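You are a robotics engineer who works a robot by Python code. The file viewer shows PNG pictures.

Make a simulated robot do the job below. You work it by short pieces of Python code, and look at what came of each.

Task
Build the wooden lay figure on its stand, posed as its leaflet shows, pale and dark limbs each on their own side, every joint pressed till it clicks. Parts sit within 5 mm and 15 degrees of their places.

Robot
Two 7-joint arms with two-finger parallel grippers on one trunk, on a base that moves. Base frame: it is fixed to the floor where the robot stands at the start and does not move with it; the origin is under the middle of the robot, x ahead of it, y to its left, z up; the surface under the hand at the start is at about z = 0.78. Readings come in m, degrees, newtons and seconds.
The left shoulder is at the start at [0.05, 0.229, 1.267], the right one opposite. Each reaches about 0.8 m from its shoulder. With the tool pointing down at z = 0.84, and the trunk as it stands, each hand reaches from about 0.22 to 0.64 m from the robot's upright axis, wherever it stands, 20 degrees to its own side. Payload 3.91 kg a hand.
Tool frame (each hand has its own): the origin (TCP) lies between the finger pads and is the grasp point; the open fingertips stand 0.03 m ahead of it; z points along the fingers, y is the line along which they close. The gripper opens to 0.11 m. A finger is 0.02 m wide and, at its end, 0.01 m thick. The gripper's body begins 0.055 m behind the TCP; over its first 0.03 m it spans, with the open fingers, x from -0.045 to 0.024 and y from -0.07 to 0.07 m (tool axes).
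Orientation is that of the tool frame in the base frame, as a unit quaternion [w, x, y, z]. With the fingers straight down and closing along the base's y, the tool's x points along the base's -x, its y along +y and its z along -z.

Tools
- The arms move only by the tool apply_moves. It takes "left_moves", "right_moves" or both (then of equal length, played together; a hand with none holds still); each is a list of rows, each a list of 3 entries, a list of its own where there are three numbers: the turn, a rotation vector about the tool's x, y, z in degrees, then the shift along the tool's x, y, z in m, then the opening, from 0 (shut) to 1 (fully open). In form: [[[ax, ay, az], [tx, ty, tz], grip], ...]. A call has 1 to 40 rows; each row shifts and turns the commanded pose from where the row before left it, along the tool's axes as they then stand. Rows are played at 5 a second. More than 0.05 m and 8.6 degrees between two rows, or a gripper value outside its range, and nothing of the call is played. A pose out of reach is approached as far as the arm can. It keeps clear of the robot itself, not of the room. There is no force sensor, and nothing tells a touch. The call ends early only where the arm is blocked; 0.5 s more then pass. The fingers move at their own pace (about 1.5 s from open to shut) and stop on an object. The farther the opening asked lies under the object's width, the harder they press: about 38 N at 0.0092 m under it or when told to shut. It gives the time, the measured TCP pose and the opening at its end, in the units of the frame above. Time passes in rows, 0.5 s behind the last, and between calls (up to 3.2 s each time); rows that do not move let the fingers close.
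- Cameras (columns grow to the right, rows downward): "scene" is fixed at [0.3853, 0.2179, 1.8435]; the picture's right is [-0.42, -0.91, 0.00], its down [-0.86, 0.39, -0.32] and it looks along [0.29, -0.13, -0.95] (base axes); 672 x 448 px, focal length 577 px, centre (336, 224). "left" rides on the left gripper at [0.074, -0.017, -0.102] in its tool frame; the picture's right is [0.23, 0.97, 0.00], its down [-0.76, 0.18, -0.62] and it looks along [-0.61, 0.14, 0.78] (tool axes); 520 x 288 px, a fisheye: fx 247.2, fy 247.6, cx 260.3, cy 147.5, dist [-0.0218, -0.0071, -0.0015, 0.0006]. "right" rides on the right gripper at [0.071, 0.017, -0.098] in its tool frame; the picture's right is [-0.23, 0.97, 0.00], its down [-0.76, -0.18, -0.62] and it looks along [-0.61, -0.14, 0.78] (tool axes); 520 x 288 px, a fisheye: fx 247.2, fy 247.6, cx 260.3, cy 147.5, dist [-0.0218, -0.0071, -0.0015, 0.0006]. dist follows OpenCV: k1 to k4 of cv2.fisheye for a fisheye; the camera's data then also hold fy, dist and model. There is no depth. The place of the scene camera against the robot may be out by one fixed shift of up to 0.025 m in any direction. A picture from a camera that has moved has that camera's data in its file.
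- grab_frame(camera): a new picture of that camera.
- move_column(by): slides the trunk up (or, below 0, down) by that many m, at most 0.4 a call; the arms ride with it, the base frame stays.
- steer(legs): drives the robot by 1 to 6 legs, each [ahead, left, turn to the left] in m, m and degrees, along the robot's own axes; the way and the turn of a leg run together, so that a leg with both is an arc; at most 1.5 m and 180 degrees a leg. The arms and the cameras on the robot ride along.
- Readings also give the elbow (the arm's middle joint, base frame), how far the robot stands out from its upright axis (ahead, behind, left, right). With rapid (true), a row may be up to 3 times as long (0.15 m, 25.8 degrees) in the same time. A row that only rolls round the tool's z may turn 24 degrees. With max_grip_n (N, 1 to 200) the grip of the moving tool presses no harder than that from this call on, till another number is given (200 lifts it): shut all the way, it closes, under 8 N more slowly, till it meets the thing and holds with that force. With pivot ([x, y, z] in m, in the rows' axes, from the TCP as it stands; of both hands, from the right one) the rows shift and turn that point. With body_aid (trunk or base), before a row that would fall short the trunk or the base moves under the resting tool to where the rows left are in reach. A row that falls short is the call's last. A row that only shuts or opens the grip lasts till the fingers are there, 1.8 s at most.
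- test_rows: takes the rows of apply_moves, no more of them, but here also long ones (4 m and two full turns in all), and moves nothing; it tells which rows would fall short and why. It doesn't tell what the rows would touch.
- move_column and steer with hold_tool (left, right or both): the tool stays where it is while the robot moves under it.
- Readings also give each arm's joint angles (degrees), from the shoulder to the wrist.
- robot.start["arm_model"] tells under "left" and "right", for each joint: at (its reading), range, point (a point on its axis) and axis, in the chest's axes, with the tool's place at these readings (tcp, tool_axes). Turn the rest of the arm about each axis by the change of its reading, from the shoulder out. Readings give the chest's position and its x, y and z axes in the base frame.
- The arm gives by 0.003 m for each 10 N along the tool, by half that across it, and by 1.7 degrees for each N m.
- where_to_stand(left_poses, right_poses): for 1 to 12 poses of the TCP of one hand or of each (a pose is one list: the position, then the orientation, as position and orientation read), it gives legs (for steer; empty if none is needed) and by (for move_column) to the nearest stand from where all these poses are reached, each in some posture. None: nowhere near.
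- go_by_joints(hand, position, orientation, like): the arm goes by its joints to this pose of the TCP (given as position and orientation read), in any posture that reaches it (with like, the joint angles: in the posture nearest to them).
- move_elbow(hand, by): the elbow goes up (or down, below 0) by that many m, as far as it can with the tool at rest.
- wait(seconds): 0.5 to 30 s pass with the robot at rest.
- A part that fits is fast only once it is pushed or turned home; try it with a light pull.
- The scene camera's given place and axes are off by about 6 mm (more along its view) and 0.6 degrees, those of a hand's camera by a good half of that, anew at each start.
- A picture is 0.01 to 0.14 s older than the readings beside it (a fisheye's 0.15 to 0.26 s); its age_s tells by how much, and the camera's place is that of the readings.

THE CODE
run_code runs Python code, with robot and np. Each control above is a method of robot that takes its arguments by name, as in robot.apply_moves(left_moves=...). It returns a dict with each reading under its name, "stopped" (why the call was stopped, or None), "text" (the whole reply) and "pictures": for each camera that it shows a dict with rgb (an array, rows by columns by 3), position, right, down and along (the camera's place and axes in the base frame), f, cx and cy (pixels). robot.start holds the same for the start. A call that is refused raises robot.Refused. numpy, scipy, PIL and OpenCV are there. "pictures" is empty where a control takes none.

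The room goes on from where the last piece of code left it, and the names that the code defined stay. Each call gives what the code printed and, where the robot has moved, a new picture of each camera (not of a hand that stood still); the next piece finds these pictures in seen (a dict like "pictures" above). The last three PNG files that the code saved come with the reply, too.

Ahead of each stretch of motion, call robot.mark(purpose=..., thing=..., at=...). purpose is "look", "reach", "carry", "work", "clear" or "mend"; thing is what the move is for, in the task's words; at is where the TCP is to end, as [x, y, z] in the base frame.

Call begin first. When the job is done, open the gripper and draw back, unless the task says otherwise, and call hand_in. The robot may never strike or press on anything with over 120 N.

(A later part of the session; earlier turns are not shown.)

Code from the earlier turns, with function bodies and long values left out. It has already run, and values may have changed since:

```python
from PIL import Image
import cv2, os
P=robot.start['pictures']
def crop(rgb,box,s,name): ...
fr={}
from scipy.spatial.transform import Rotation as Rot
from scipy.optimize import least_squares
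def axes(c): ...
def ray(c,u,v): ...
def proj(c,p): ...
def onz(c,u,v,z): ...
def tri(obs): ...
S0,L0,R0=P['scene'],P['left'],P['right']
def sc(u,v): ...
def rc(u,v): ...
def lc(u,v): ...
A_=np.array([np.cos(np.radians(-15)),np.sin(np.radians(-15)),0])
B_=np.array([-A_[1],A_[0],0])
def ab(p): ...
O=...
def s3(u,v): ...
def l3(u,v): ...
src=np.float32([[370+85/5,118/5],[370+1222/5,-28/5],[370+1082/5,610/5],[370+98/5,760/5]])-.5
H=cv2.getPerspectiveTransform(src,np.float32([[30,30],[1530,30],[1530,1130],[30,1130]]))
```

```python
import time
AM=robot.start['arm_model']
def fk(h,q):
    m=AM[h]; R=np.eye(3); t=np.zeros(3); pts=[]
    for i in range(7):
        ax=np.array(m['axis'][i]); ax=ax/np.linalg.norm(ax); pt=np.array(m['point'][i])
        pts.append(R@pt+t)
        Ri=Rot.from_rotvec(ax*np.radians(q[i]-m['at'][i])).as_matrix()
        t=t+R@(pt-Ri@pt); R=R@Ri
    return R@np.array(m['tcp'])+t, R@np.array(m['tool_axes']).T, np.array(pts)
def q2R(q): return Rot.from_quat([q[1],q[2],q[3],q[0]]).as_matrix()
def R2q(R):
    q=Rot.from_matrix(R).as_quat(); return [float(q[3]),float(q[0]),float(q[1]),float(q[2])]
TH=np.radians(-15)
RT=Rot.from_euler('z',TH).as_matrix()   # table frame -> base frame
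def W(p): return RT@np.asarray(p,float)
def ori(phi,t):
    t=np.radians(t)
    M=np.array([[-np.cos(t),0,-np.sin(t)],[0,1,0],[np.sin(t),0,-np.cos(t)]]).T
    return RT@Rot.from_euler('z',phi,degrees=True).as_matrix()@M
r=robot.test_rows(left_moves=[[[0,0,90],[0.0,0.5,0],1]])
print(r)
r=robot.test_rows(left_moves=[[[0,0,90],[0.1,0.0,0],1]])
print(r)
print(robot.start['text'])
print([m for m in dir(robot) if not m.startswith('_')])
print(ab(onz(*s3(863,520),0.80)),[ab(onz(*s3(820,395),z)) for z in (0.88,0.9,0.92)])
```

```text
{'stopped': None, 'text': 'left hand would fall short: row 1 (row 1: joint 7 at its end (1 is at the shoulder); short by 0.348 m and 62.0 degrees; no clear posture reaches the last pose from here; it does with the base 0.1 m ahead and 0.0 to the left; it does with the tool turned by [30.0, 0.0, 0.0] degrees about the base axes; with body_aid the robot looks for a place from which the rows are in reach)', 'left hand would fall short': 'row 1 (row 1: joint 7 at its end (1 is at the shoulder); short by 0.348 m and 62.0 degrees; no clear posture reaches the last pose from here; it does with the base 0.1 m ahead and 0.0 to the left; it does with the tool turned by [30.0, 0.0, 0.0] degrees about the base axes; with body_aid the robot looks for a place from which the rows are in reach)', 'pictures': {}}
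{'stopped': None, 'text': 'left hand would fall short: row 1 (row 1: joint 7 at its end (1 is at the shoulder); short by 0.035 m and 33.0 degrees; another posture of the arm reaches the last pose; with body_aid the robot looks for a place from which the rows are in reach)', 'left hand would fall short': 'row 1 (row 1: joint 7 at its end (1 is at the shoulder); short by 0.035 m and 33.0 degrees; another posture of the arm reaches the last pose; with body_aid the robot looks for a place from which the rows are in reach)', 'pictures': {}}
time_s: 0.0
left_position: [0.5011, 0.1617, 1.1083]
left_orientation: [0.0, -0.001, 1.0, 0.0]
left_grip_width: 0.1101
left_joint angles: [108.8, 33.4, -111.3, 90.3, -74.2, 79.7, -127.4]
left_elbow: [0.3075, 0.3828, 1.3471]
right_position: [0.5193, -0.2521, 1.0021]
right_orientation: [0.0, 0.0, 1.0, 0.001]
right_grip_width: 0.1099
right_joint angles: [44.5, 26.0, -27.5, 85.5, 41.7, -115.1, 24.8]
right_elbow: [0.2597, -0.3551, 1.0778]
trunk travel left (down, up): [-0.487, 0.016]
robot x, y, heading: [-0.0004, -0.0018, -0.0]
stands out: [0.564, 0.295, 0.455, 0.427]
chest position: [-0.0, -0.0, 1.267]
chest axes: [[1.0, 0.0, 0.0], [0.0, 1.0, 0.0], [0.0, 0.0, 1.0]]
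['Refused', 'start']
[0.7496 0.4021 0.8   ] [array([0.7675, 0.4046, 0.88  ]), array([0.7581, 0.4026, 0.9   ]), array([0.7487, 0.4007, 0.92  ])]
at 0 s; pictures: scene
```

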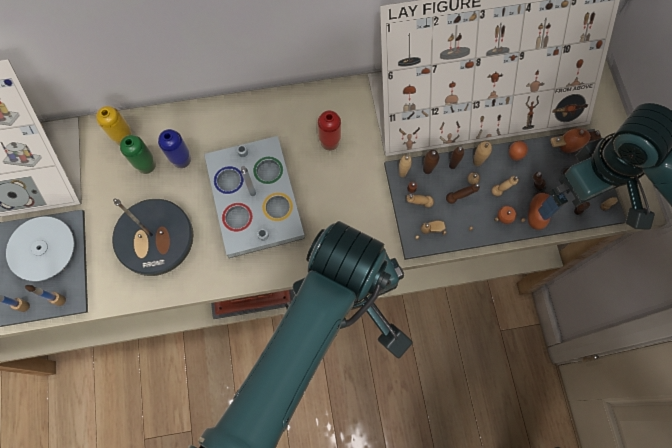

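```python
def ik(h,p,R,q0,wlim=0.002):
    rg=np.array(AM[h]['range']); mid=rg.mean(1); half=(rg[:,1]-rg[:,0])/2
    def f(q):
        pp,RR,pts=fk(h,q)
        return np.r_[(pp-p)*10,Rot.from_matrix(RR@R.T).as_rotvec()*2,wlim*10*((q-mid)/half)**3]
    s=least_squares(f,np.clip(q0,rg[:,0]+1,rg[:,1]-1),bounds=(rg[:,0],rg[:,1]))
    pp,RR,pts=fk(h,s.x)
    return s.x,np.linalg.norm(pp-p),np.degrees(np.linalg.norm(Rot.from_matrix(RR@R.T).as_rotvec())),pts
qR=np.array([44.5,26,-27.5,85.5,41.7,-100,24.8])
for h in ('right','left'):
  s=1 if h=='right' else -1
  for zc in (1.267,1.15):
    print(h,zc)
    for (a,b,z,phi,t) in [(0.5,-0.02,0.81,90,30),(0.5,-0.02,0.9,90,30),(0.5,-0.02,0.97,90,0),(0.5,0,1.0,0,30),(0.5,0,1.1,0,30),(0.5,-0.08,1.2,90,30),(0.5,-0.06,1.27,90,30),(0.5,-0.06,1.27,0,30),(0.54,-0.1,0.85,0,30),(0.42,-0.15,0.80,0,30),(0.47,-0.15,0.80,110,30),(0.47,-0.15,0.80,-45,30),(0.47,-0.15,0.80,170,0)]:
        R=RT.T@ori(phi*s,t); p=np.array([a,b*s,z-zc])
        best=None
        for q0 in ([45,26,-27,85,42,-90,25],[45,26,-27,85,-42,-90,-25],[45,40,27,85,-42,-90,-25],[45,40,27,85,42,-90,25]):
            q,e,ea,pts=ik(h,p,R,np.array(q0,float))
            rg=np.array(AM[h]['range']); m=np.minimum(q-rg[:,0],rg[:,1]-q).min()
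            sc_=e*1000+ea-m*0.01
            if best is None or sc_<best[0]: best=(sc_,q,e,ea,pts[3])
        print((a,b*s,z,phi*s,t),np.round(best[1]),round(best[2],4),round(best[3],1),np.round(best[4],2))
```

```text
right 1.267
(0.5, -0.02, 0.81, 90, 30) [ 46.  15. -68.  60.  76. -58. -59.] 0.0 0.0 [ 0.27 -0.29 -0.21]
(0.5, -0.02, 0.9, 90, 30) [ 55.  22. -72.  76.  79. -63. -47.] 0.0 0.0 [ 0.29 -0.33 -0.17]
(0.5, -0.02, 0.97, 90, 0) [ 80.  12. -95.  75.  82. -81. -26.] 0.0 0.0 [ 0.35 -0.28 -0.06]
(0.5, 0, 1.0, 0, 30) [ 78.  15. -95.  97.  48. -81.  87.] 0.0 0.0 [ 0.35 -0.29 -0.06]
(0.5, 0, 1.1, 0, 30) [ 97.  16. -98. 100.  65. -80.  88.] 0.0 0.0 [ 0.35 -0.29  0.04]
(0.5, -0.08, 1.2, 90, 30) [ 93.  36. -77.  89. 110. -80. -36.] 0.0 0.0 [ 0.31 -0.4   0.02]
(0.5, -0.06, 1.27, 90, 30) [102.  31. -77.  82. 115. -85. -34.] 0.0 0.0 [ 0.32 -0.37  0.06]
(0.5, -0.06, 1.27, 0, 30) [120.  25. -96.  99.  89. -84.  74.] 0.0 0.0 [ 0.3  -0.34  0.14]
(0.54, -0.1, 0.85, 0, 30) [ 45.  23. -71.  82.  23. -67.  62.] 0.0 0.0 [ 0.26 -0.33 -0.2 ]
(0.42, -0.15, 0.8, 0, 30) [ 17.  33. -57. 102.   6. -67.  60.] 0.0 0.0 [ 0.14 -0.38 -0.25]
(0.47, -0.15, 0.8, 110, 30) [ 45.  29. -66.  62.  88. -69. -91.] 0.0 0.0 [ 0.25 -0.36 -0.19]
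(0.47, -0.15, 0.8, -45, 30) [ 25.  15. -52.  82.  -2. -88.  92.] 0.0 0.0 [ 0.19 -0.29 -0.27]
(0.47, -0.15, 0.8, 170, 0) [  56.   28.  -88.   75.   63.  -69. -118.] 0.0 0.0 [ 0.28 -0.36 -0.16]
right 1.15
(0.5, -0.02, 0.81, 90, 30) [ 58.  24. -73.  79.  81. -64. -44.] 0.0 0.0 [ 0.3  -0.34 -0.15]
(0.5, -0.02, 0.9, 90, 30) [ 69.  27. -76.  86.  89. -68. -37.] 0.0 0.0 [ 0.32 -0.35 -0.1 ]
(0.5, -0.02, 0.97, 90, 0) [ 96.  13. -97.  79.  97. -85. -25.] 0.0 0.0 [ 0.35 -0.28  0.03]
(0.5, 0, 1.0, 0, 30) [100.  16. -99. 100.  68. -80.  88.] 0.0 0.0 [ 0.35 -0.29  0.05]
(0.5, 0, 1.1, 0, 30) [114.  15. -97.  96.  83. -82.  82.] 0.0 0.0 [ 0.33 -0.29  0.12]
(0.5, -0.08, 1.2, 90, 30) [108.  31. -77.  77. 120. -90. -36.] 0.0 0.0 [ 0.31 -0.37  0.09]
(0.5, -0.06, 1.27, 90, 30) [116.  23. -77.  64. 123. -97. -36.] 0.0 0.0 [ 0.31 -0.33  0.13]
(0.5, -0.06, 1.27, 0, 30) [131.  20. -93.  82. 100. -92.  62.] 0.0 0.0 [ 0.28 -0.32  0.19]
(0.54, -0.1, 0.85, 0, 30) [ 67.  30. -84.  96.  41. -75.  71.] 0.0 0.0 [ 0.31 -0.37 -0.11]
(0.42, -0.15, 0.8, 0, 30) [ 46.  44. -79. 120.  24. -79.  77.] 0.0 0.0 [ 0.22 -0.43 -0.16]
(0.47, -0.15, 0.8, 110, 30) [ 57.  40. -73.  81.  96. -73. -77.] 0.0 0.0 [ 0.26 -0.41 -0.13]
(0.47, -0.15, 0.8, -45, 30) [ 68.  28. -97. 100.  41. -93. 122.] 0.0 0.0 [ 0.31 -0.36 -0.11]
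(0.47, -0.15, 0.8, 170, 0) [  72.   35.  -94.   91.   74.  -77. -111.] 0.0 0.0 [ 0.3  -0.39 -0.09]
left 1.267
(0.5, 0.02, 0.81, -90, 30) [ 46.  15. -68.  60.  76. -58. -59.] 0.0 0.0 [ 0.27  0.29 -0.21]
(0.5, 0.02, 0.9, -90, 30) [ 55.  22. -72.  76.  79. -63. -47.] 0.0 0.0 [ 0.29  0.33 -0.17]
(0.5, 0.02, 0.97, -90, 0) [ 80.  12. -95.  75.  82. -81. -26.] 0.0 0.0 [ 0.35  0.28 -0.06]
(0.5, 0, 1.0, 0, 30) [ 78.  15. -95.  97.  48. -81.  87.] 0.0 0.0 [ 0.35  0.29 -0.06]
(0.5, 0, 1.1, 0, 30) [ 97.  16. -98. 100.  65. -80.  88.] 0.0 0.0 [0.35 0.29 0.04]
(0.5, 0.08, 1.2, -90, 30) [ 93.  36. -77.  89. 110. -80. -36.] 0.0 0.0 [0.31 0.4  0.02]
(0.5, 0.06, 1.27, -90, 30) [102.  31. -77.  82. 115. -85. -34.] 0.0 0.0 [0.32 0.37 0.06]
(0.5, 0.06, 1.27, 0, 30) [120.  25. -96.  99.  89. -84.  74.] 0.0 0.0 [0.3  0.34 0.14]
(0.54, 0.1, 0.85, 0, 30) [ 45.  23. -71.  82.  23. -67.  62.] 0.0 0.0 [ 0.26  0.33 -0.2 ]
(0.42, 0.15, 0.8, 0, 30) [ 17.  33. -57. 102.   6. -67.  60.] 0.0 0.0 [ 0.14  0.38 -0.25]
(0.47, 0.15, 0.8, -110, 30) [ 45.  29. -66.  62.  88. -69. -91.] 0.0 0.0 [ 0.25  0.36 -0.19]
(0.47, 0.15, 0.8, 45, 30) [ 25.  15. -52.  82.  -2. -88.  92.] 0.0 0.0 [ 0.19  0.29 -0.27]
(0.47, 0.15, 0.8, -170, 0) [  56.   28.  -88.   75.   63.  -69. -118.] 0.0 0.0 [ 0.28  0.36 -0.16]
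left 1.15
(0.5, 0.02, 0.81, -90, 30) [ 58.  24. -73.  79.  81. -64. -44.] 0.0 0.0 [ 0.3   0.34 -0.15]
(0.5, 0.02, 0.9, -90, 30) [ 69.  27. -76.  86.  89. -68. -37.] 0.0 0.0 [ 0.32  0.35 -0.1 ]
(0.5, 0.02, 0.97, -90, 0) [ 96.  14. -97.  79.  97. -85. -25.] 0.0 0.0 [0.35 0.28 0.03]
(0.5, 0, 1.0, 0, 30) [100.  16. -99. 100.  68. -80.  88.] 0.0 0.0 [0.35 0.29 0.05]
(0.5, 0, 1.1, 0, 30) [114.  15. -97.  96.  83. -82.  82.] 0.0 0.0 [0.33 0.29 0.12]
(0.5, 0.08, 1.2, -90, 30) [108.  31. -77.  77. 120. -90. -36.] 0.0 0.0 [0.31 0.37 0.09]
(0.5, 0.06, 1.27, -90, 30) [115.  23. -77.  64. 123. -97. -36.] 0.0 0.0 [0.31 0.33 0.13]
(0.5, 0.06, 1.27, 0, 30) [131.  20. -93.  82. 100. -92.  62.] 0.0 0.0 [0.28 0.32 0.19]
(0.54, 0.1, 0.85, 0, 30) [ 67.  30. -84.  96.  41. -75.  71.] 0.0 0.0 [ 0.31  0.37 -0.11]
(0.42, 0.15, 0.8, 0, 30) [ 46.  44. -79. 120.  24. -79.  77.] 0.0 0.0 [ 0.22  0.43 -0.16]
(0.47, 0.15, 0.8, -110, 30) [ 57.  40. -73.  81.  96. -73. -77.] 0.0 0.0 [ 0.26  0.41 -0.13]
(0.47, 0.15, 0.8, 45, 30) [ 68.  28. -97. 100.  41. -93. 122.] 0.0 0.0 [ 0.31  0.36 -0.11]
(0.47, 0.15, 0.8, -170, 0) [  72.   35.  -94.   91.   74.  -77. -111.] 0.0 0.0 [ 0.3   0.39 -0.09]
at 0 s; pictures: none, as the robot has not moved
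```

```python
for uv in [(1066,590),(1105,712),(1122,740),(1163,890),(1040,587),(0,748),(110,748)]:
    print(uv,ab(onz(S0,uv[0]/2,uv[1]/2,0.0)))
for uv in [(1215,125),(1255,215),(1265,460),(738,146),(160,237),(160,405)]:
    print(uv,ab(onz(S0,uv[0]/2,uv[1]/2,0.78)))
# leaflet plane: top-left corner
pl=ab(onz(S0,386,155,0.78)); print(pl)
for z in (0.95,1.0,1.05,1.1): print(z,ab(onz(S0,380.5,6,z)))
crop(fr['scene'],(500,200,672,448),4,'a.png')
crop(fr['right'],(0,0,520,288),3,'b.png')
```

```text
(1066, 590) [ 0.5797 -0.3813  0.    ]
(1105, 712) [ 0.3822 -0.3885  0.    ]
(1122, 740) [ 0.3367 -0.4025  0.    ]
(1163, 890) [ 0.1162 -0.3999  0.    ]
(1040, 587) [ 0.5915 -0.3412  0.    ]
(0, 748) [0.6154 1.3163 0.    ]
(110, 748) [0.5869 1.1482 0.    ]
(1215, 125) [ 0.9306 -0.3849  0.78  ]
(1255, 215) [ 0.8186 -0.3917  0.78  ]
(1265, 460) [ 0.5593 -0.3139  0.78  ]
(738, 146) [0.9904 0.1247 0.78  ]
(160, 237) [0.9832 0.7353 0.78  ]
(160, 405) [0.7955 0.7404 0.78  ]
[0.7958 0.1262 0.78  ]
0.95 [1.0215 0.1063 0.95  ]
1.0 [0.982  0.1177 1.    ]
1.05 [0.9425 0.1291 1.05  ]
1.1 [0.903  0.1405 1.1   ]
at 0 s; pictures: a.png, b.png
```

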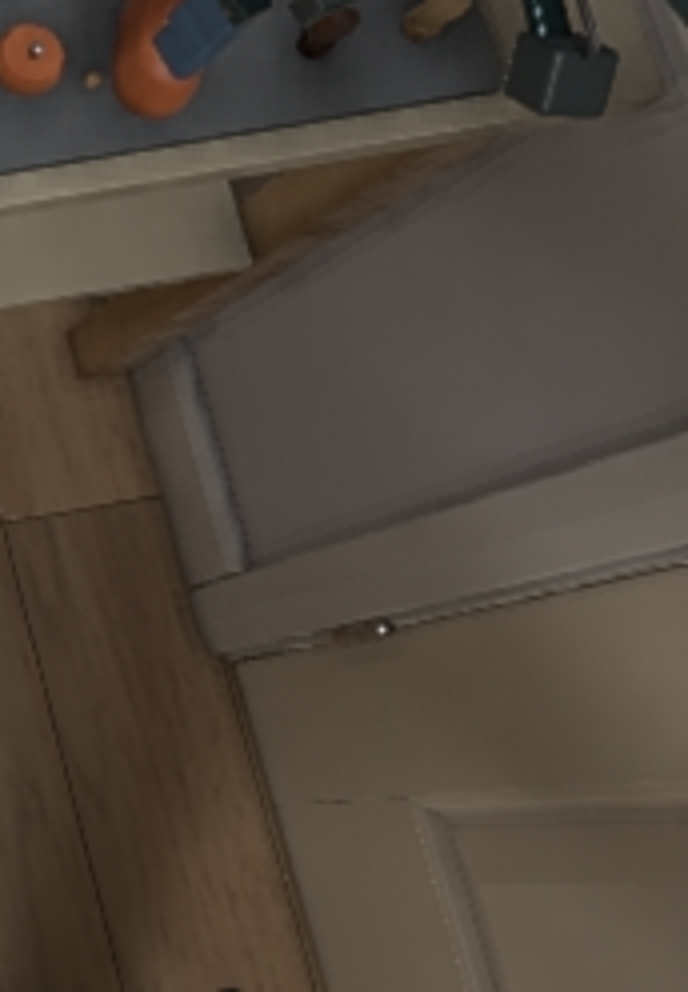

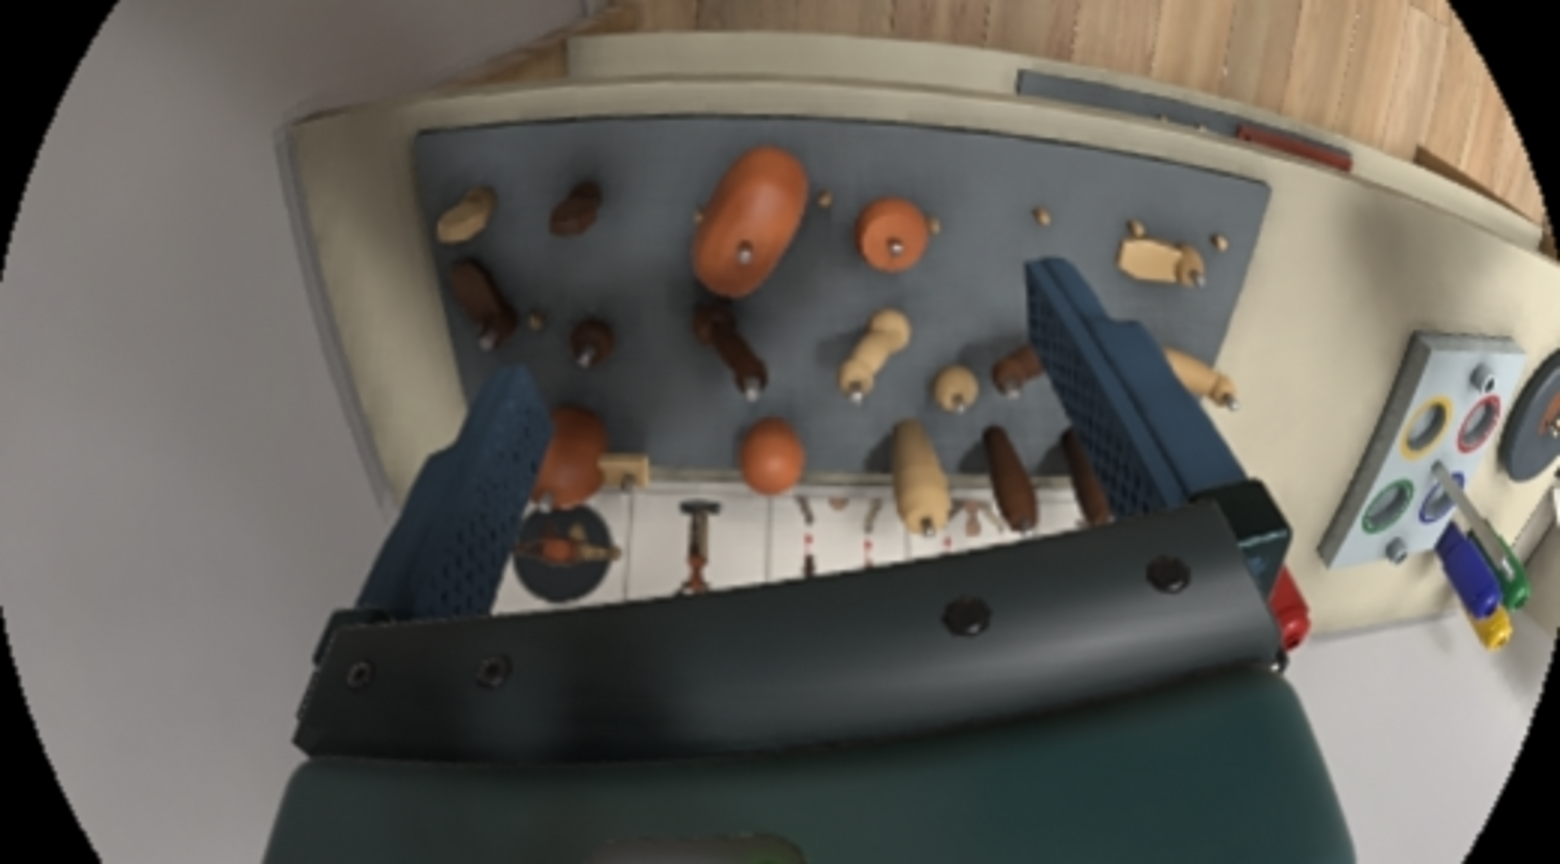

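```python
def reach(h,base,pt,phi,t,zc):
    a,b,hd=base; Rb=Rot.from_euler('z',hd,degrees=True).as_matrix()
    R=Rb.T@RT.T@ori(phi,t); p=Rb.T@(np.array(pt)-[a,b,0])-[0,0,zc]
    q,e,ea,pts=ik(h,p,R,np.array([60,20,-70,70,50,-70,20.]))
    rg=np.array(AM[h]['range']); m=np.minimum(q-rg[:,0],rg[:,1]-q)
    el=Rb@pts[3]+[a,b,zc]
    return q,e,m,el
tasks=[('right','dfoot',(0.655,-0.27,0.79),25,30),('right','dfoot@',(0.685,0.585,0.80),0,30),('right','dshin',(0.74,0.0,0.84),0,30),('right','dshin@',(0.70,0.585,0.87),90,30),
('right','dknee',(0.67,-0.2,0.79),-30,30),('right','chest',(0.75,-0.23,0.83),0,20),('right','chest@',(0.70,0.605,1.07),0,20),('right','pelvis@',(0.70,0.605,0.99),0,20),('right','pelvis@2',(0.70,0.605,0.99),90,20),('right','dfore@',(0.70,0.525,1.16),90,20),('right','phand',(0.60,-0.29,0.8),-20,20),('right','phand@',(0.70,0.665,1.24),60,20),('right','pthigh@',(0.70,0.625,0.96),90,10),('right','pfore@',(0.70,0.685,1.16),90,20),
('left','pfoot',(0.62,0.09,0.79),0,30),('left','pshin',(0.74,0.1,0.84),-45,30),('left','pknee',(0.70,-0.02,0.79),-60,30),('left','pthigh',(0.74,-0.04,0.84),-60,30),('left','pshin@',(0.70,0.625,0.87),-90,30),('left','pfore',(0.65,-0.05,0.79),-60,30)]
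for base,zc in [((0.22,0.33,0),1.15),((0.22,0.36,10),1.15),((0.22,0.15,0),1.267),((0.22,0.55,0),1.267)]:
    print(base,zc)
    for h,n,pt,phi,t in tasks:
        q,e,m,el=reach(h,base,pt,phi,t,zc)
        print('  ',h,n,np.round(q),round(e,3),'OK' if e<0.001 and m.min()>4 else '--',np.round(el,2))
```

```text
(0.22, 0.33, 0) 1.15
   right dfoot [  7.  62.  -2.  62.  88. -63. -57.] 0.0 OK [ 0.31 -0.17  1.01]
   right dfoot@ [ 59. -23. -90.  55.  30. -71.  84.] 0.031 -- [0.51 0.24 1.01]
   right dshin [ 48.  62. -63. 102.  49. -60.  44.] 0.0 OK [ 0.4  -0.16  1.05]
   right dshin@ [ 73. -23. -85.  37.  88. -59. -35.] 0.0 -- [0.54 0.24 1.07]
   right dknee [ 22.  76. -46.  92.  48. -48.  58.] 0.0 OK [ 0.32 -0.2   1.07]
   right chest [ 49.  63. -53.  60.  78. -62.  -9.] 0.0 OK [ 0.4  -0.17  1.06]
   right chest@ [104. -23. -90.  55.  84. -78.  78.] 0.041 -- [0.54 0.24 1.22]
   right pelvis@ [ 92. -23. -90.  57.  72. -76.  81.] 0.04 -- [0.55 0.24 1.16]
   right pelvis@2 [ 92. -23. -90.  44.  99. -67. -24.] 0.02 -- [0.55 0.24 1.16]
   right dfore@ [110. -19. -81.  37. 110. -89. -29.] 0.0 -- [0.54 0.22 1.25]
   right phand [ 14.  89. -46.  82.  88. -39.  15.] 0.0 OK [ 0.29 -0.21  1.13]
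   right phand@ [123. -23. -90.  43. 116. -66.   9.] 0.066 -- [0.5  0.24 1.3 ]
   right pthigh@ [ 88. -23. -90.  47.  91. -68. -20.] 0.046 -- [0.55 0.24 1.14]
   right pfore@ [112. -23. -90.  45. 116. -62. -20.] 0.07 -- [0.53 0.24 1.25]
   left pfoot [ 52. -23. -90.  63.  22. -82.  88.] 0.017 -- [0.49 0.42 0.98]
   left pshin [ 68. -21. -85.  44.  55. -56.  25.] 0.0 -- [0.53 0.43 1.05]
   left pknee [ 60. -23. -90.  46.  53. -40.  15.] 0.063 -- [0.51 0.42 1.01]
   left pthigh [ 67. -23. -90.  45.  61. -39.  13.] 0.081 -- [0.53 0.42 1.04]
   left pshin@ [ 57.  60. -65.  86. 103. -75. -72.] 0.0 OK [0.42 0.82 1.06]
   left pfore [ 56. -23. -90.  53.  45. -42.  23.] 0.072 -- [0.5  0.42 1.  ]
(0.22, 0.36, 10) 1.15
   right dfoot [-13.  58.  32.  56.  83. -71. -66.] 0.0 OK [ 0.34 -0.12  0.99]
   right dfoot@ [ 61. -16. -88.  57.  31. -81.  89.] 0.0 OK [0.54 0.29 1.01]
   right dshin [ 25.  81. -47. 107.  53. -50.  46.] 0.0 OK [ 0.4  -0.15  1.1 ]
   right dshin@ [ 70.   1. -80.  65.  77. -61. -20.] 0.0 OK [0.59 0.21 1.04]
   right dknee [ 12.  95. -57.  92.  53. -27.  72.] 0.0 OK [ 0.37 -0.16  1.16]
   right chest [ 17.  74. -21.  60.  84. -60. -16.] 0.0 OK [ 0.4  -0.14  1.07]
   right chest@ [105. -20. -93.  48.  87. -89.  78.] 0.0 -- [0.56 0.32 1.22]
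   right pelvis@ [ 94. -19. -93.  52.  76. -86.  82.] 0.0 -- [0.57 0.31 1.17]
   right pelvis@2 [ 89.  -8. -85.  56.  92. -75. -17.] 0.0 OK [0.6  0.26 1.15]
   right dfore@ [109.   4. -83.  64. 110. -86. -16.] 0.0 OK [0.6  0.19 1.25]
   right phand [ 41. 100. -89.  77. 116. -27.  -4.] 0.0 OK [ 0.34 -0.16  1.18]
   right phand@ [122. -23. -90.  29. 113. -83.   6.] 0.024 -- [0.52 0.32 1.3 ]
   right pthigh@ [ 88. -22. -86.  34.  89. -82. -24.] 0.0 -- [0.56 0.33 1.14]
   right pfore@ [112. -23. -90.  30. 115. -78. -24.] 0.025 -- [0.54 0.33 1.25]
   left pfoot [ 45. -23. -90.  68.  16. -71.  82.] 0.059 -- [0.45 0.49 0.96]
   left pshin [ 66. -23. -90.  52.  53. -46.  26.] 0.05 -- [0.5  0.5  1.04]
   left pknee [ 54. -23. -90.  55.  46. -35.  14.] 0.126 -- [0.47 0.5  0.99]
   left pthigh [ 61. -23. -90.  55.  54. -34.  13.] 0.148 -- [0.49 0.5  1.02]
   left pshin@ [ 66.  42. -72.  78. 101. -76. -71.] 0.0 OK [0.42 0.82 1.06]
   left pfore [ 49. -23. -90.  60.  38. -36.  19.] 0.134 -- [0.46 0.49 0.97]
(0.22, 0.15, 0) 1.267
   right dfoot [  7.  59. -35.  81.  73. -34. -24.] 0.0 OK [ 0.31 -0.34  1.1 ]
   right dfoot@ [ 45. -23. -90.  48.  15. -43.  85.] 0.169 -- [0.46 0.06 1.07]
   right dshin [ 39.  31. -66.  89.  22. -65.  59.] 0.0 OK [ 0.45 -0.22  1.06]
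   right dshin@ [ 56. -23. -90.  43.  68. -31. -24.] 0.138 -- [0.5  0.06 1.11]
   right dknee [ 15.  46. -45.  92.  15. -62.  74.] 0.0 OK [ 0.34 -0.29  1.05]
   right chest [ 38.  50. -57.  74.  55. -54.  22.] 0.0 OK [ 0.41 -0.3   1.11]
   right chest@ [ 82. -23. -90.  60.  60. -54.  85.] 0.151 -- [0.54 0.06 1.23]
   right pelvis@ [ 70. -23. -90.  58.  48. -52.  84.] 0.156 -- [0.53 0.06 1.17]
   right pelvis@2 [ 71. -23. -90.  51.  74. -41. -15.] 0.141 -- [0.53 0.06 1.18]
   right dfore@ [ 96. -23. -90.  50. 101. -55. -17.] 0.077 -- [0.55 0.06 1.3 ]
   right phand [ 12.  69. -51.  96.  41. -45.  59.] 0.0 OK [ 0.31 -0.36  1.15]
   right phand@ [103. -23. -90.  57.  93. -42.  23.] 0.177 -- [0.54 0.06 1.33]
   right pthigh@ [ 68. -23. -90.  52.  68. -44. -13.] 0.17 -- [0.53 0.06 1.16]
   right pfore@ [ 91. -23. -90.  56.  92. -38.  -9.] 0.193 -- [0.55 0.06 1.27]
   left pfoot [ 29.   2. -77.  79.  -0. -77.  77.] 0.0 OK [0.43 0.37 1.  ]
   left pshin [ 48.   9. -75.  69.  41. -52.  16.] 0.0 OK [0.5  0.41 1.06]
   left pknee [ 47. -13. -82.  40.  50. -40.  -3.] 0.0 OK [0.49 0.29 1.07]
   left pthigh [ 56. -20. -82.  29.  62. -42. -11.] 0.0 -- [0.51 0.25 1.11]
   left pshin@ [  49.   48.  -51.   33.   98.  -84. -117.] 0.0 OK [0.44 0.6  1.13]
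   left pfore [ 43. -14. -83.  48.  39. -44.   9.] 0.0 OK [0.48 0.29 1.05]
(0.22, 0.55, 0) 1.267
   right dfoot [ 36.  54. -15.   8.  90. -47. -97.] 0.099 -- [0.4  0.07 1.13]
   right dfoot@ [ 38.   4. -78.  73.   9. -71.  75.] 0.0 OK [0.47 0.32 1.03]
   right dshin [ 24.  50. -22.  55.  66. -47. -19.] 0.0 OK [0.37 0.09 1.09]
   right dshin@ [ 52.  15. -74.  72.  74. -60. -43.] 0.0 OK [0.51 0.26 1.08]
   right dknee [ 40.  47. -20.   8.  76. -31. -34.] 0.031 -- [0.42 0.1  1.11]
   right chest [ 51.  49. -31.   8.  76. -41. -56.] 0.087 -- [0.45 0.1  1.15]
   right chest@ [ 94.   5. -98.  89.  74. -81.  86.] 0.0 OK [0.58 0.31 1.29]
   right pelvis@ [ 80.   5. -96.  86.  60. -80.  85.] 0.0 OK [0.58 0.31 1.21]
   right pelvis@2 [ 73.  13. -85.  80.  82. -70. -25.] 0.0 OK [0.56 0.27 1.18]
   right dfore@ [ 96.  27. -85.  91. 104. -79. -26.] 0.0 OK [0.55 0.2  1.3 ]
   right phand [ 35.  56. -20.   8.  81. -39. -49.] 0.069 -- [0.39 0.07 1.13]
   right phand@ [108.   2. -86.  73. 101. -80.  13.] 0.0 OK [0.57 0.33 1.36]
   right pthigh@ [ 74.   3. -89.  70.  79. -75. -23.] 0.0 OK [0.57 0.32 1.18]
   right pfore@ [ 96.  -1. -85.  68. 101. -78. -21.] 0.0 OK [0.58 0.35 1.3 ]
   left pfoot [ 38. -23. -90.  52.   8. -44.  88.] 0.176 -- [0.44 0.64 1.05]
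   left pshin [ 53. -23. -90.  43.  36. -29.  35.] 0.171 -- [0.49 0.64 1.1 ]
   left pknee [ 46. -23. -90.  46.  34. -22.  22.] 0.271 -- [0.47 0.64 1.07]
   left pthigh [ 52. -23. -90.  46.  41. -22.  21.] 0.286 -- [0.49 0.64 1.1 ]
   left pshin@ [ 48.  30. -68.  80.  79. -62. -52.] 0.0 OK [0.48 0.92 1.09]
   left pfore [ 42. -23. -90.  49.  28. -23.  26.] 0.283 -- [0.46 0.64 1.06]
at 0 s; pictures: none, as the robot has not moved
```

```python
LOG=[]; PICS=[]
st=robot.start
def pose(h,r=None):
    r=r or st
    return np.array(r[h+'_position']),q2R(r[h+'_orientation'])
def upd(r,tag=''):
    global st
    st=r; LOG.append((tag,{k:v for k,v in r.items() if k!='pictures'}))
    if r.get('stopped'): print('STOPPED',r['stopped'])
    return r
def snap(cam,n=5,tag=''):
    L=[]
    for i in range(n):
        c=robot.grab_frame(camera=cam)['pictures'][cam]; L.append(c['rgb'].astype(float))
    c=dict(c); c['rgb']=np.clip(np.mean(L,0)+.5,0,255).astype(np.uint8); c['cam']=cam; c['tag']=tag; c['log']=len(LOG)-1
    if cam!='scene':
        c['tcp'],c['R']=pose(cam); c['grip']=st[cam+'_grip_width']
    c['id']=len(PICS); PICS.append(c); return c
LOG.append(('start',{k:v for k,v in st.items() if k!='pictures'}))
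for c in ('scene','left','right'): snap(c,6,'start')
Rl=RT.T@ori(-10,30); pl=np.array([0.34,0.06,0.99])
q,e,ea,pts=ik('left',pl-[0,0,1.267],Rl,np.array([40,30,-70,100,30,-80,60.])); print(q,e,pts[3])
robot.mark(purpose='reach',thing='pale foot',at=pl.tolist())
r=upd(robot.go_by_joints(hand='left',position=pl.tolist(),orientation=R2q(Rl),like=q.tolist()),'L posture')
print(r['text'])
snap('left',5,'posture')
```

```text
[  74.4245   29.9622 -102.9327  134.4805   36.0516  -89.3608   98.562 ] 2.1036748096500535e-05 [ 0.3169  0.367  -0.079 ]
time_s: 5.0
left_position: [0.3387, 0.0593, 0.99]
left_orientation: [0.259, 0.085, 0.962, -0.024]
left_grip_width: 0.1101
left_joint angles: [71.0, 30.8, -100.0, 134.8, 34.4, -90.9, 96.0]
left_elbow: [0.3088, 0.3688, 1.173]
right_position: [0.5193, -0.252, 1.002]
right_orientation: [0.0, 0.0, 1.0, 0.001]
right_grip_width: 0.1099
right_joint angles: [44.4, 26.0, -27.6, 85.5, 41.6, -115.1, 24.8]
right_elbow: [0.2597, -0.3551, 1.0778]
trunk travel left (down, up): [-0.487, 0.016]
robot x, y, heading: [-0.0004, -0.0018, -0.0]
stands out: [0.564, 0.295, 0.432, 0.427]
chest position: [-0.0, -0.0, 1.2673]
chest axes: [[1.0, 0.0, 0.0], [0.0, 1.0, 0.0], [0.0, 0.0, 1.0]]
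at 5 s; pictures: scene, left
```

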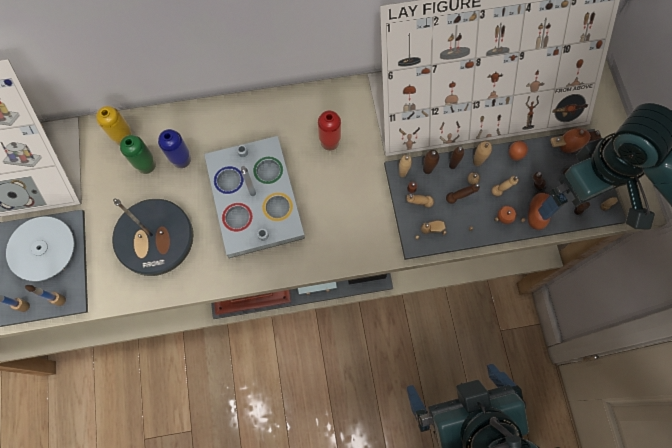

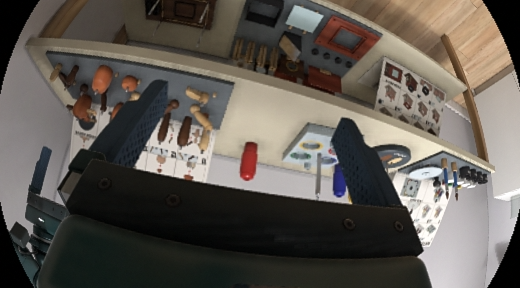

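```python
def basepose(r=None):
    r=r or st
    c=np.array(r['chest position']); ax=np.array(r['chest axes'])
    return c, np.arctan2(ax[0][1]-ax[1][0],ax[0][0]+ax[1][1])
def drive(a,b,hd=0.0,tag='drive'):
    c,th=basepose(); tgt=W([a,b,0])[:2]; dth=TH+np.radians(hd)-th
    d=tgt-c[:2]; ang=-(th+dth/2)
    v=np.array([[np.cos(ang),-np.sin(ang)],[np.sin(ang),np.cos(ang)]])@d/np.sinc(dth/2/np.pi)
    r=upd(robot.steer(legs=[[float(v[0]),float(v[1]),float(np.degrees(dth))]]),tag)
    c,th=basepose(); print('base',ab(c),np.degrees(th-TH),r['robot x, y, heading'],r['stands out'])
    return r
robot.mark(purpose='reach',thing='feet on the mat',at=W([0.73,-0.07,1.0]).tolist())
r=drive(0.21,0.18)
print(r['text'])
cs=[snap(c,6,'mat0') for c in ('scene','left','right')]
crop(cs[2]['rgb'],(0,0,520,230),3,'a.png'); crop(cs[1]['rgb'],(0,0,520,230),3,'b.png')
```

```text
base [0.2082 0.1782 1.2677] -0.11742979985064761 [0.2456, 0.1186, -15.0] [0.565, 0.295, 0.432, 0.427]
time_s: 7.2
left_position: [0.5914, 0.0889, 0.9895]
left_orientation: [0.254, 0.211, 0.942, -0.058]
left_grip_width: 0.1101
left_joint angles: [70.9, 30.8, -100.1, 134.6, 34.3, -90.8, 95.9]
left_elbow: [0.6413, 0.3965, 1.1732]
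right_position: [0.6831, -0.261, 1.002]
right_orientation: [0.0, 0.132, 0.991, 0.0]
right_grip_width: 0.1099
right_joint angles: [44.5, 26.0, -27.6, 85.5, 41.6, -115.1, 24.8]
right_elbow: [0.4052, -0.2942, 1.0771]
trunk travel left (down, up): [-0.487, 0.016]
robot x, y, heading: [0.2456, 0.1186, -15.0]
stands out: [0.565, 0.295, 0.432, 0.427]
chest position: [0.2472, 0.1183, 1.2677]
chest axes: [[0.9654, -0.2608, -0.0005], [0.2608, 0.9654, -0.0002], [0.0005, 0.0, 1.0]]
at 7 s; pictures: scene, right, left, a.png, b.png
```

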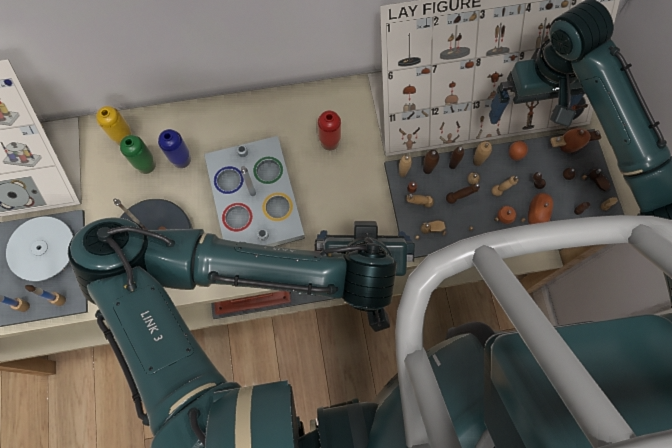

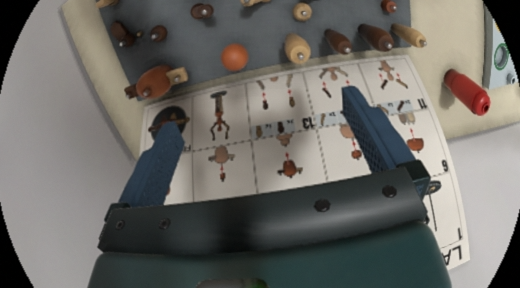

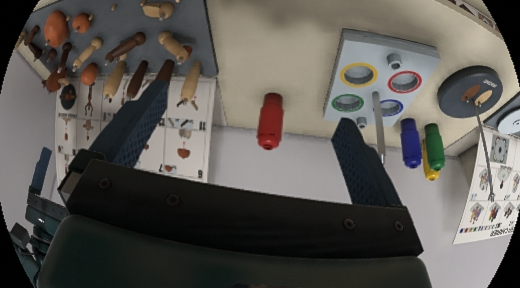

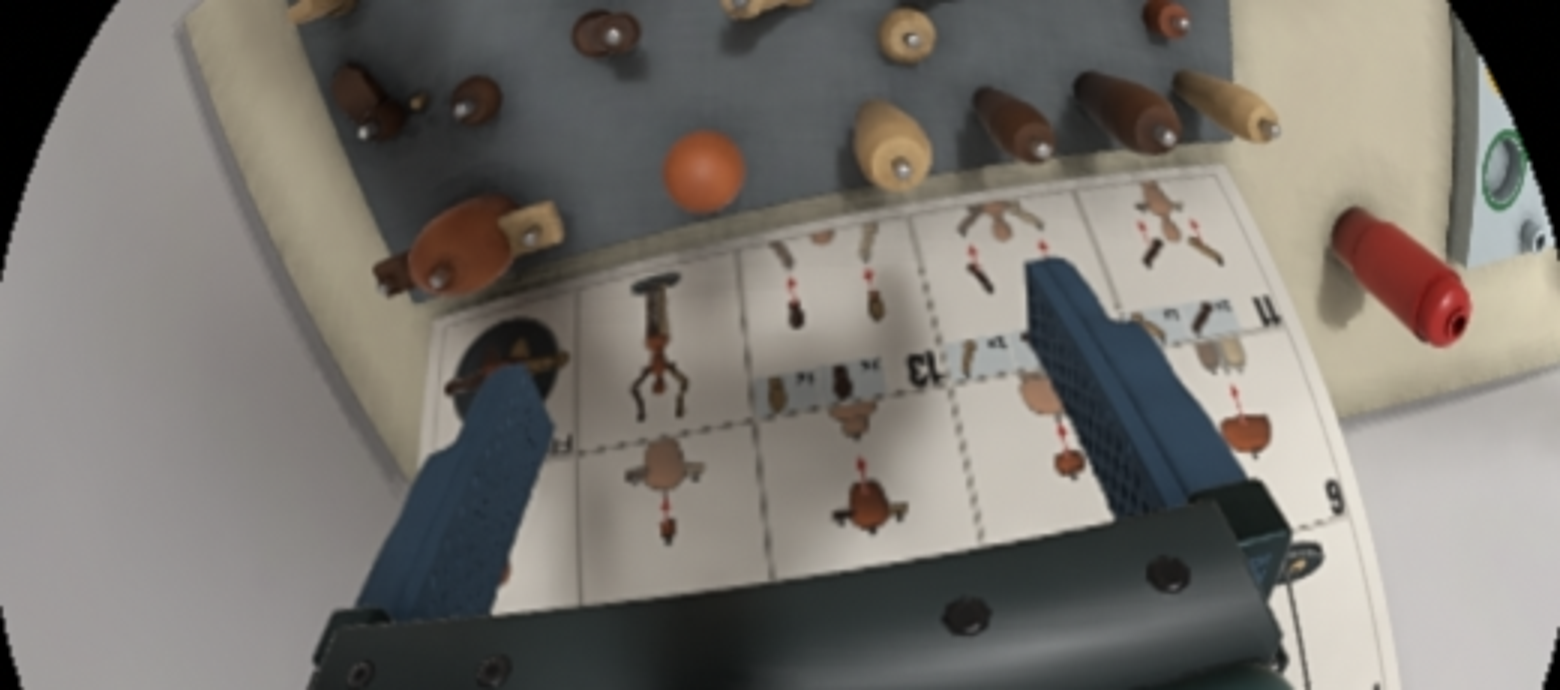

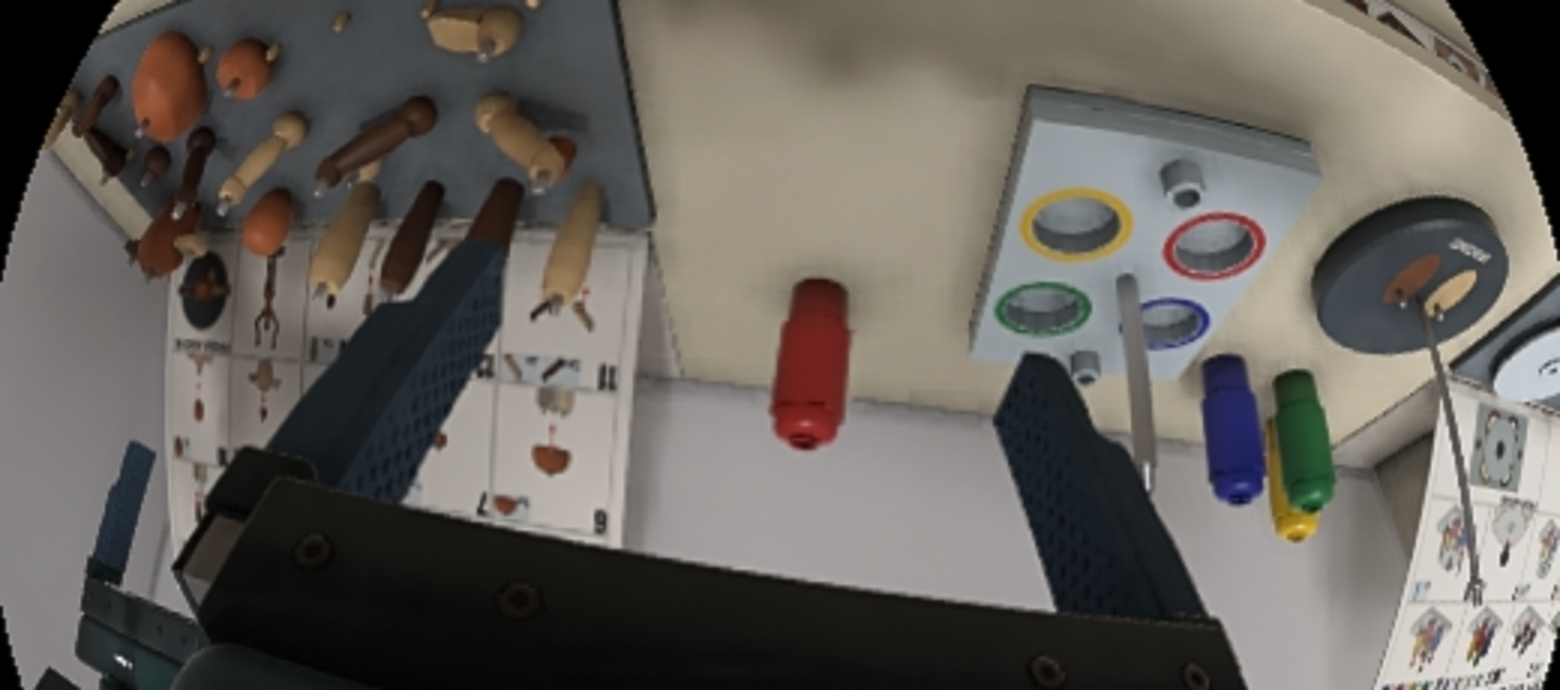

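```python
def fkw(h,r):
    p,R,pts=fk(h,r[h+'_joint angles']); C=np.array(r['chest axes']).T
    return C@p+r['chest position'],C@R,(C@pts.T).T+r['chest position']
CAMT={'left':np.array([0.074,-0.017,-0.102]),'right':np.array([0.071,0.017,-0.098])}
for tag,r in LOG:
    for h in ('left','right'):
        p,R=pose(h,r); pf,Rf,_=fkw(h,r)
        print(tag,h,(p-pf)*1000,np.degrees(Rot.from_matrix(R@Rf.T).as_rotvec()))
for c in PICS:
    if c['cam']!='scene':
        r=LOG[c['log']][1]; pf,Rf,_=fkw(c['cam'],r)
        print(c['id'],c['cam'],c['R'].T@(c['position']-c['tcp']),Rf.T@(c['position']-pf),np.degrees(Rot.from_matrix(c['R'].T@axes(c)).as_rotvec()))
from PIL import ImageDraw
def zoom(c,ctr,half=20,s=12,marks=None,grid=True):
    u0=int(round(ctr[0]))-half; v0=int(round(ctr[1]))-half
    im=Image.fromarray(c['rgb']).crop((u0,v0,u0+2*half,v0+2*half)).resize((2*half*s,2*half*s),Image.BICUBIC)
    d=ImageDraw.Draw(im)
    if grid:
        for u in range(u0,u0+2*half):
            if u%10==0: x=(u-u0+.5)*s; d.line([x,0,x,8],fill='yellow'); d.text((x+2,8),str(u),fill='yellow')
        for v in range(v0,v0+2*half):
            if v%10==0: y=(v-v0+.5)*s; d.line([0,y,8,y],fill='yellow'); d.text((10,y-5),str(v),fill='yellow')
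    if marks is not None:
        for m in np.atleast_2d(marks):
            x=(m[0]-u0+.5)*s; y=(m[1]-v0+.5)*s; d.ellipse([x-1.5,y-1.5,x+1.5,y+1.5],fill=(0,255,0))
    d.text((2*half*s-60,2*half*s-14),'pic %d'%c['id'],fill='white')
    return im
def sheet(ims,name,cols=3):
    w=max(i.width for i in ims); h=max(i.height for i in ims); rows=(len(ims)+cols-1)//cols
    S=Image.new('RGB',(w*min(cols,len(ims)),h*rows))
    for k,i in enumerate(ims): S.paste(i,((k%cols)*w,(k//cols)*h))
    S.save(name)
def gam(c,g=0.6):
    c=dict(c); c['rgb']=(255*(c['rgb']/255.)**g).astype(np.uint8); return c
df=W([0.665,-0.255,0.795]); pf_=W([0.615,0.075,0.795])
sheet([zoom(gam(PICS[i]),proj(PICS[i],df),22,11) for i in (2,6,4)]+[zoom(PICS[i],proj(PICS[i],pf_),22,11) for i in (2,5,1)],'a.png')
```

```text
start left [-1.1921  0.6965  0.1284] [-0.0699 -0.0286  0.0526]
start right [ 0.6137 -0.2324  0.2332] [ 0.0093  0.0369 -0.0176]
L posture left [-0.7175 -0.9024 -0.5474] [0.0818 0.1107 0.1551]
L posture right [ 1.129  -0.0925  0.984 ] [ 0.1544 -0.0689 -0.0394]
drive left [0.4822 0.9223 0.0127] [-0.0217 -0.0128  0.1096]
drive right [ 1.04   -0.8485 -0.0246] [ 0.0483 -0.0101 -0.096 ]
1 left [ 0.0725 -0.0176 -0.1027] [ 0.0738 -0.0168 -0.1028] [-32.4315 -25.8447  73.8156]
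2 right [ 0.0734  0.0166 -0.0983] [ 0.0727  0.0164 -0.0986] [-27.4205 -34.6001  98.6448]
3 left [ 0.0722 -0.0156 -0.102 ] [ 0.0727 -0.017  -0.1019] [-32.4996 -25.9947  73.7367]
5 left [ 0.0733 -0.0187 -0.1023] [ 0.0733 -0.0179 -0.1023] [-32.4685 -25.7795  73.8623]
6 right [ 0.0721  0.0167 -0.0984] [ 0.0708  0.0162 -0.0984] [-27.3881 -34.4872  98.7463]
at 7 s; pictures: a.png
```

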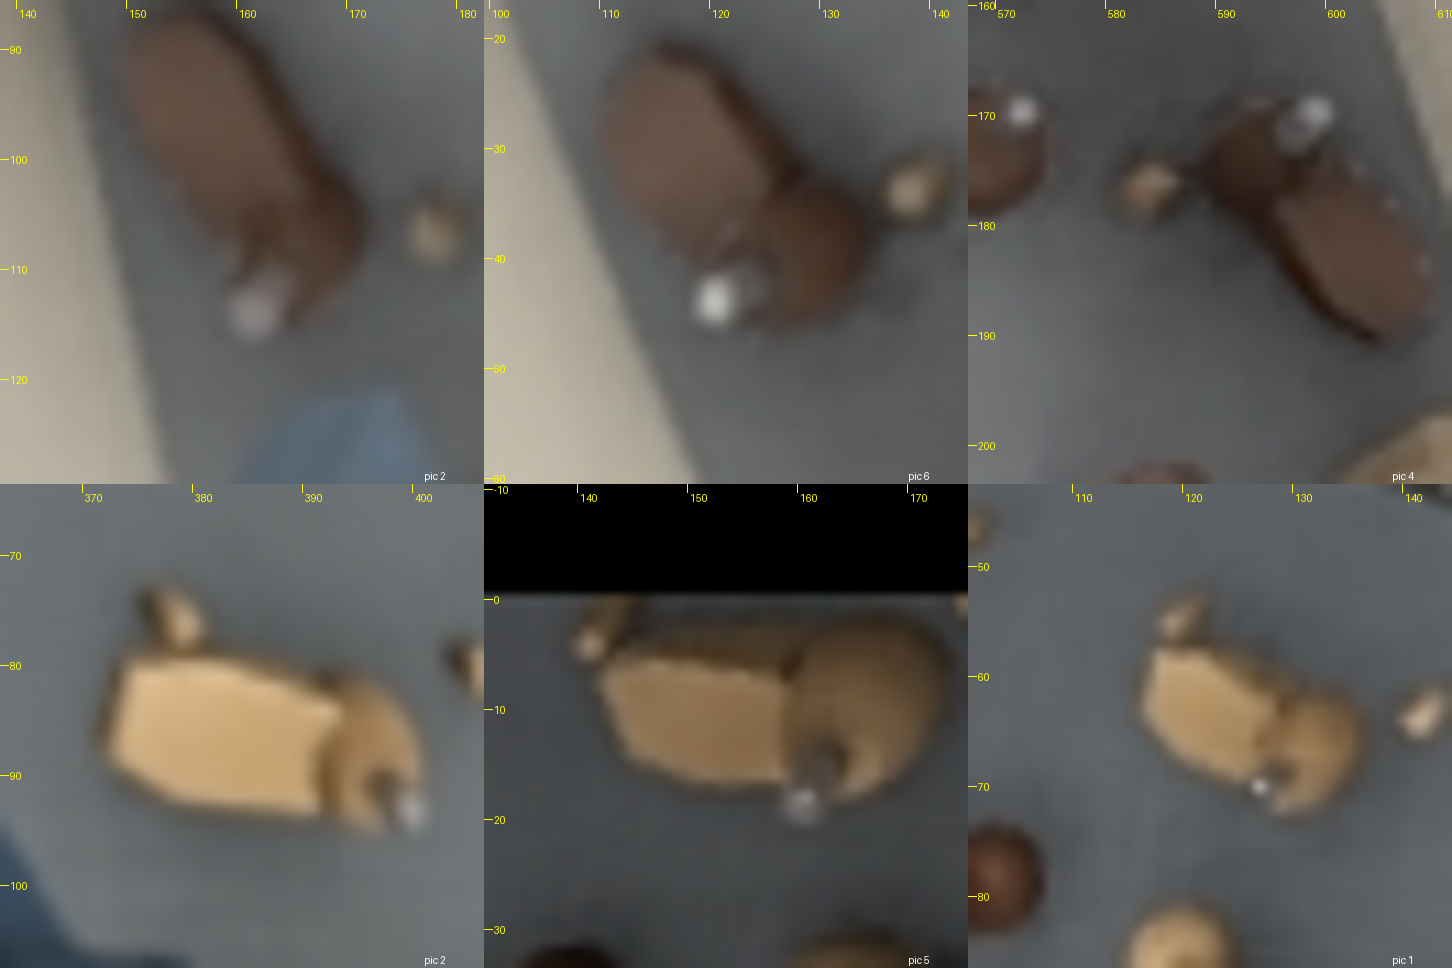

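```python
from scipy.spatial.transform import Slerp
from scipy.interpolate import PchipInterpolator
def est(h,r=None):
    r=r or st
    p,R=pose(h,r); pf,Rf,_=fkw(h,r)
    return 0.6*p+0.4*pf, Rot.from_matrix([R,Rf]).mean().as_matrix()
CMD={}; GRIP={'left':1.0,'right':1.0}
def sync(hs=('left','right')):
    for h in hs: CMD[h]=est(h)
sync()
def plan(h,wps,v=0.035,w=6.0,n=None):
    # wps: list of (p_world,R or None,grip or None); smooth path through them
    p0,R0=CMD[h]; ps=[p0]; Rs=[R0]; gs=[GRIP[h]]
    for p,R,g in wps:
        ps.append(np.array(p,float)); Rs.append(Rs[-1] if R is None else R); gs.append(gs[-1] if g is None else g)
    seg=[max(np.linalg.norm(ps[i+1]-ps[i])/v,np.degrees(Rot.from_matrix(Rs[i].T@Rs[i+1]).magnitude())/w,1e-3) for i in range(len(ps)-1)]
    s=np.r_[0,np.cumsum(seg)]
    fp=PchipInterpolator(s,np.array(ps)) if len(ps)>2 else (lambda x: ps[0]+(ps[1]-ps[0])*x/s[-1])
    sl=Slerp(s,Rot.from_matrix(Rs))
    N=n or max(1,int(np.ceil(s[-1]*1.2)))
    while True:
        u=np.linspace(0,1,N+1)[1:]; uu=0.6*u+0.4*(3*u**2-2*u**3)
        rows=[]; p,R=p0,R0; ok=True
        for x in np.minimum(uu*s[-1],s[-1]):
            pn=np.array(fp(x)); Rn=sl(x).as_matrix()
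            t=R.T@(pn-p); rv=np.degrees(Rot.from_matrix(R.T@Rn).as_rotvec())
            if np.linalg.norm(t)>0.049 or np.linalg.norm(rv)>8.4: ok=False
            rows.append([rv.tolist(),t.tolist(),float(np.clip(np.interp(x,s,gs),0,1))]); p,R=pn,Rn
        if ok: return rows,(ps[-1],Rs[-1]),gs[-1]
        N+=1
def show(hs=('left','right')):
    for h in hs:
        p,R=est(h); print(h,'at',ab(p),'err mm',np.round(ab(p-CMD[h][0])*1000,1),'deg',np.round(np.degrees(RT.T@Rot.from_matrix(R@CMD[h][1].T).as_rotvec()),1),'w',st[h+'_grip_width'],'elbow',ab(np.array(st[h+'_elbow'])).round(3),'q',st[h+'_joint angles'])
def move(left=None,right=None,v=0.035,w=6.0,tag='',test=True,quiet=False,**kw):
    D={h:x for h,x in (('left',left),('right',right)) if x}
    N=max(len(plan(h,x,v,w)[0]) for h,x in D.items())
    PL={h:plan(h,x,v,w,N) for h,x in D.items()}
    N2=max(len(x[0]) for x in PL.values())
    if N2!=N: PL={h:plan(h,x,v,w,N2) for h,x in D.items()}
    args={h+'_moves':x[0] for h,x in PL.items()}
    if test:
        t=robot.test_rows(**args)
        if 'short' in t['text'] and 'would fall short' in t['text']:
            print('TEST',t['text']); raise RuntimeError('unreachable')
    r=upd(robot.apply_moves(**args,**kw),tag)
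    for h,x in PL.items(): CMD[h]=x[1]; GRIP[h]=x[2]
    if r.get('stopped'): print(r['text'])
    if not quiet: show(list(D))
    return r
for n,o in dict(dpin=[(PICS[2],161.5,113.8),(PICS[6],120.4,43.9)],dtoe=[(PICS[2],154.5,87.8),(PICS[6],113.5,22.5)],ppin=[(PICS[2],399.7,93),(PICS[5],160.6,18.5),(PICS[1],127.3,70.5)],ptoe=[(PICS[2],373.5,84.5),(PICS[5],143.3,10.5),(PICS[1],117.3,61)]).items():
    p,e=tri(o); print(n,ab(p),e)
robot.mark(purpose='reach',thing='feet',at=W([0.62,-0.19,0.94]).tolist())
move(left=[(W([0.575,0.13,0.93]),ori(0,30),0.6)],right=[(W([0.62,-0.19,0.94]),ori(20,25),0.6)],tag='to feet 1')
print(st['stands out'],st['chest position'])
cs=[snap(c,6,'feet1') for c in ('left','right')]
crop(cs[1]['rgb'],(0,0,520,230),3,'a.png'); crop(cs[0]['rgb'],(0,0,520,230),3,'b.png')
```

```text
dpin [ 0.6696 -0.2516  0.8054] [[-0.7, 0.4], [0.6, -0.6]]
dtoe [ 0.6361 -0.2639  0.7847] [[-0.2, 0.1], [0.2, -0.1]]
ppin [0.6144 0.0929 0.811 ] [[0.0, -0.7], [0.3, -0.1], [-0.4, 0.5]]
ptoe [0.6148 0.0568 0.7901] [[-0.1, -1.1], [0.5, 0.5], [-0.4, 0.3]]
STOPPED stopped in row 7 (right hand): the arm was blocked; the commanded pose is now the measured one
time_s: 9.2
left_position: [0.5894, -0.0138, 0.9346]
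left_orientation: [0.255, 0.133, 0.957, -0.035]
left_grip_width: 0.0654
left_joint angles: [63.6, 8.7, -99.6, 109.7, 31.8, -93.8, 103.1]
left_elbow: [0.6289, 0.2817, 1.1277]
right_position: [0.5615, -0.3342, 0.9448]
right_orientation: [0.198, -0.027, 0.98, 0.009]
right_grip_width: 0.0657
right_joint angles: [1.8, 59.8, -11.4, 113.3, 56.3, -71.4, 7.7]
right_elbow: [0.1922, -0.3773, 1.1103]
left joints allow a turn about the tool's z of: [310.0, -120.0]
right joints allow a turn about the tool's z of: [220.0, -190.0]
trunk travel left (down, up): [-0.487, 0.016]
robot x, y, heading: [0.246, 0.1187, -15.0]
stands out: [0.454, 0.295, 0.315, 0.567]
chest position: [0.2476, 0.1188, 1.2675]
chest axes: [[0.9653, -0.2612, 0.0002], [0.2612, 0.9653, -0.0005], [-0.0001, 0.0005, 1.0]]
stopped in row 7 (right hand): the arm was blocked; the commanded pose is now the measured one
left at [0.5729 0.1389 0.9352] err mm [-2.1  8.9  5.2] deg [ 0.   0.2 -0.9] w 0.0654 elbow [0.535 0.435 1.128] q [63.6, 8.7, -99.6, 109.7, 31.8, -93.8, 103.1]
right at [ 0.6289 -0.1776  0.9447] err mm [ 8.9 12.4  4.7] deg [-0.3  2.2 -1.7] w 0.0657 elbow [ 0.283 -0.315  1.11 ] q [1.8, 59.8, -11.4, 113.3, 56.3, -71.4, 7.7]
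[0.454, 0.295, 0.315, 0.567] [0.2476, 0.1188, 1.2675]
at 9 s; pictures: scene, right, left, a.png, b.png
```

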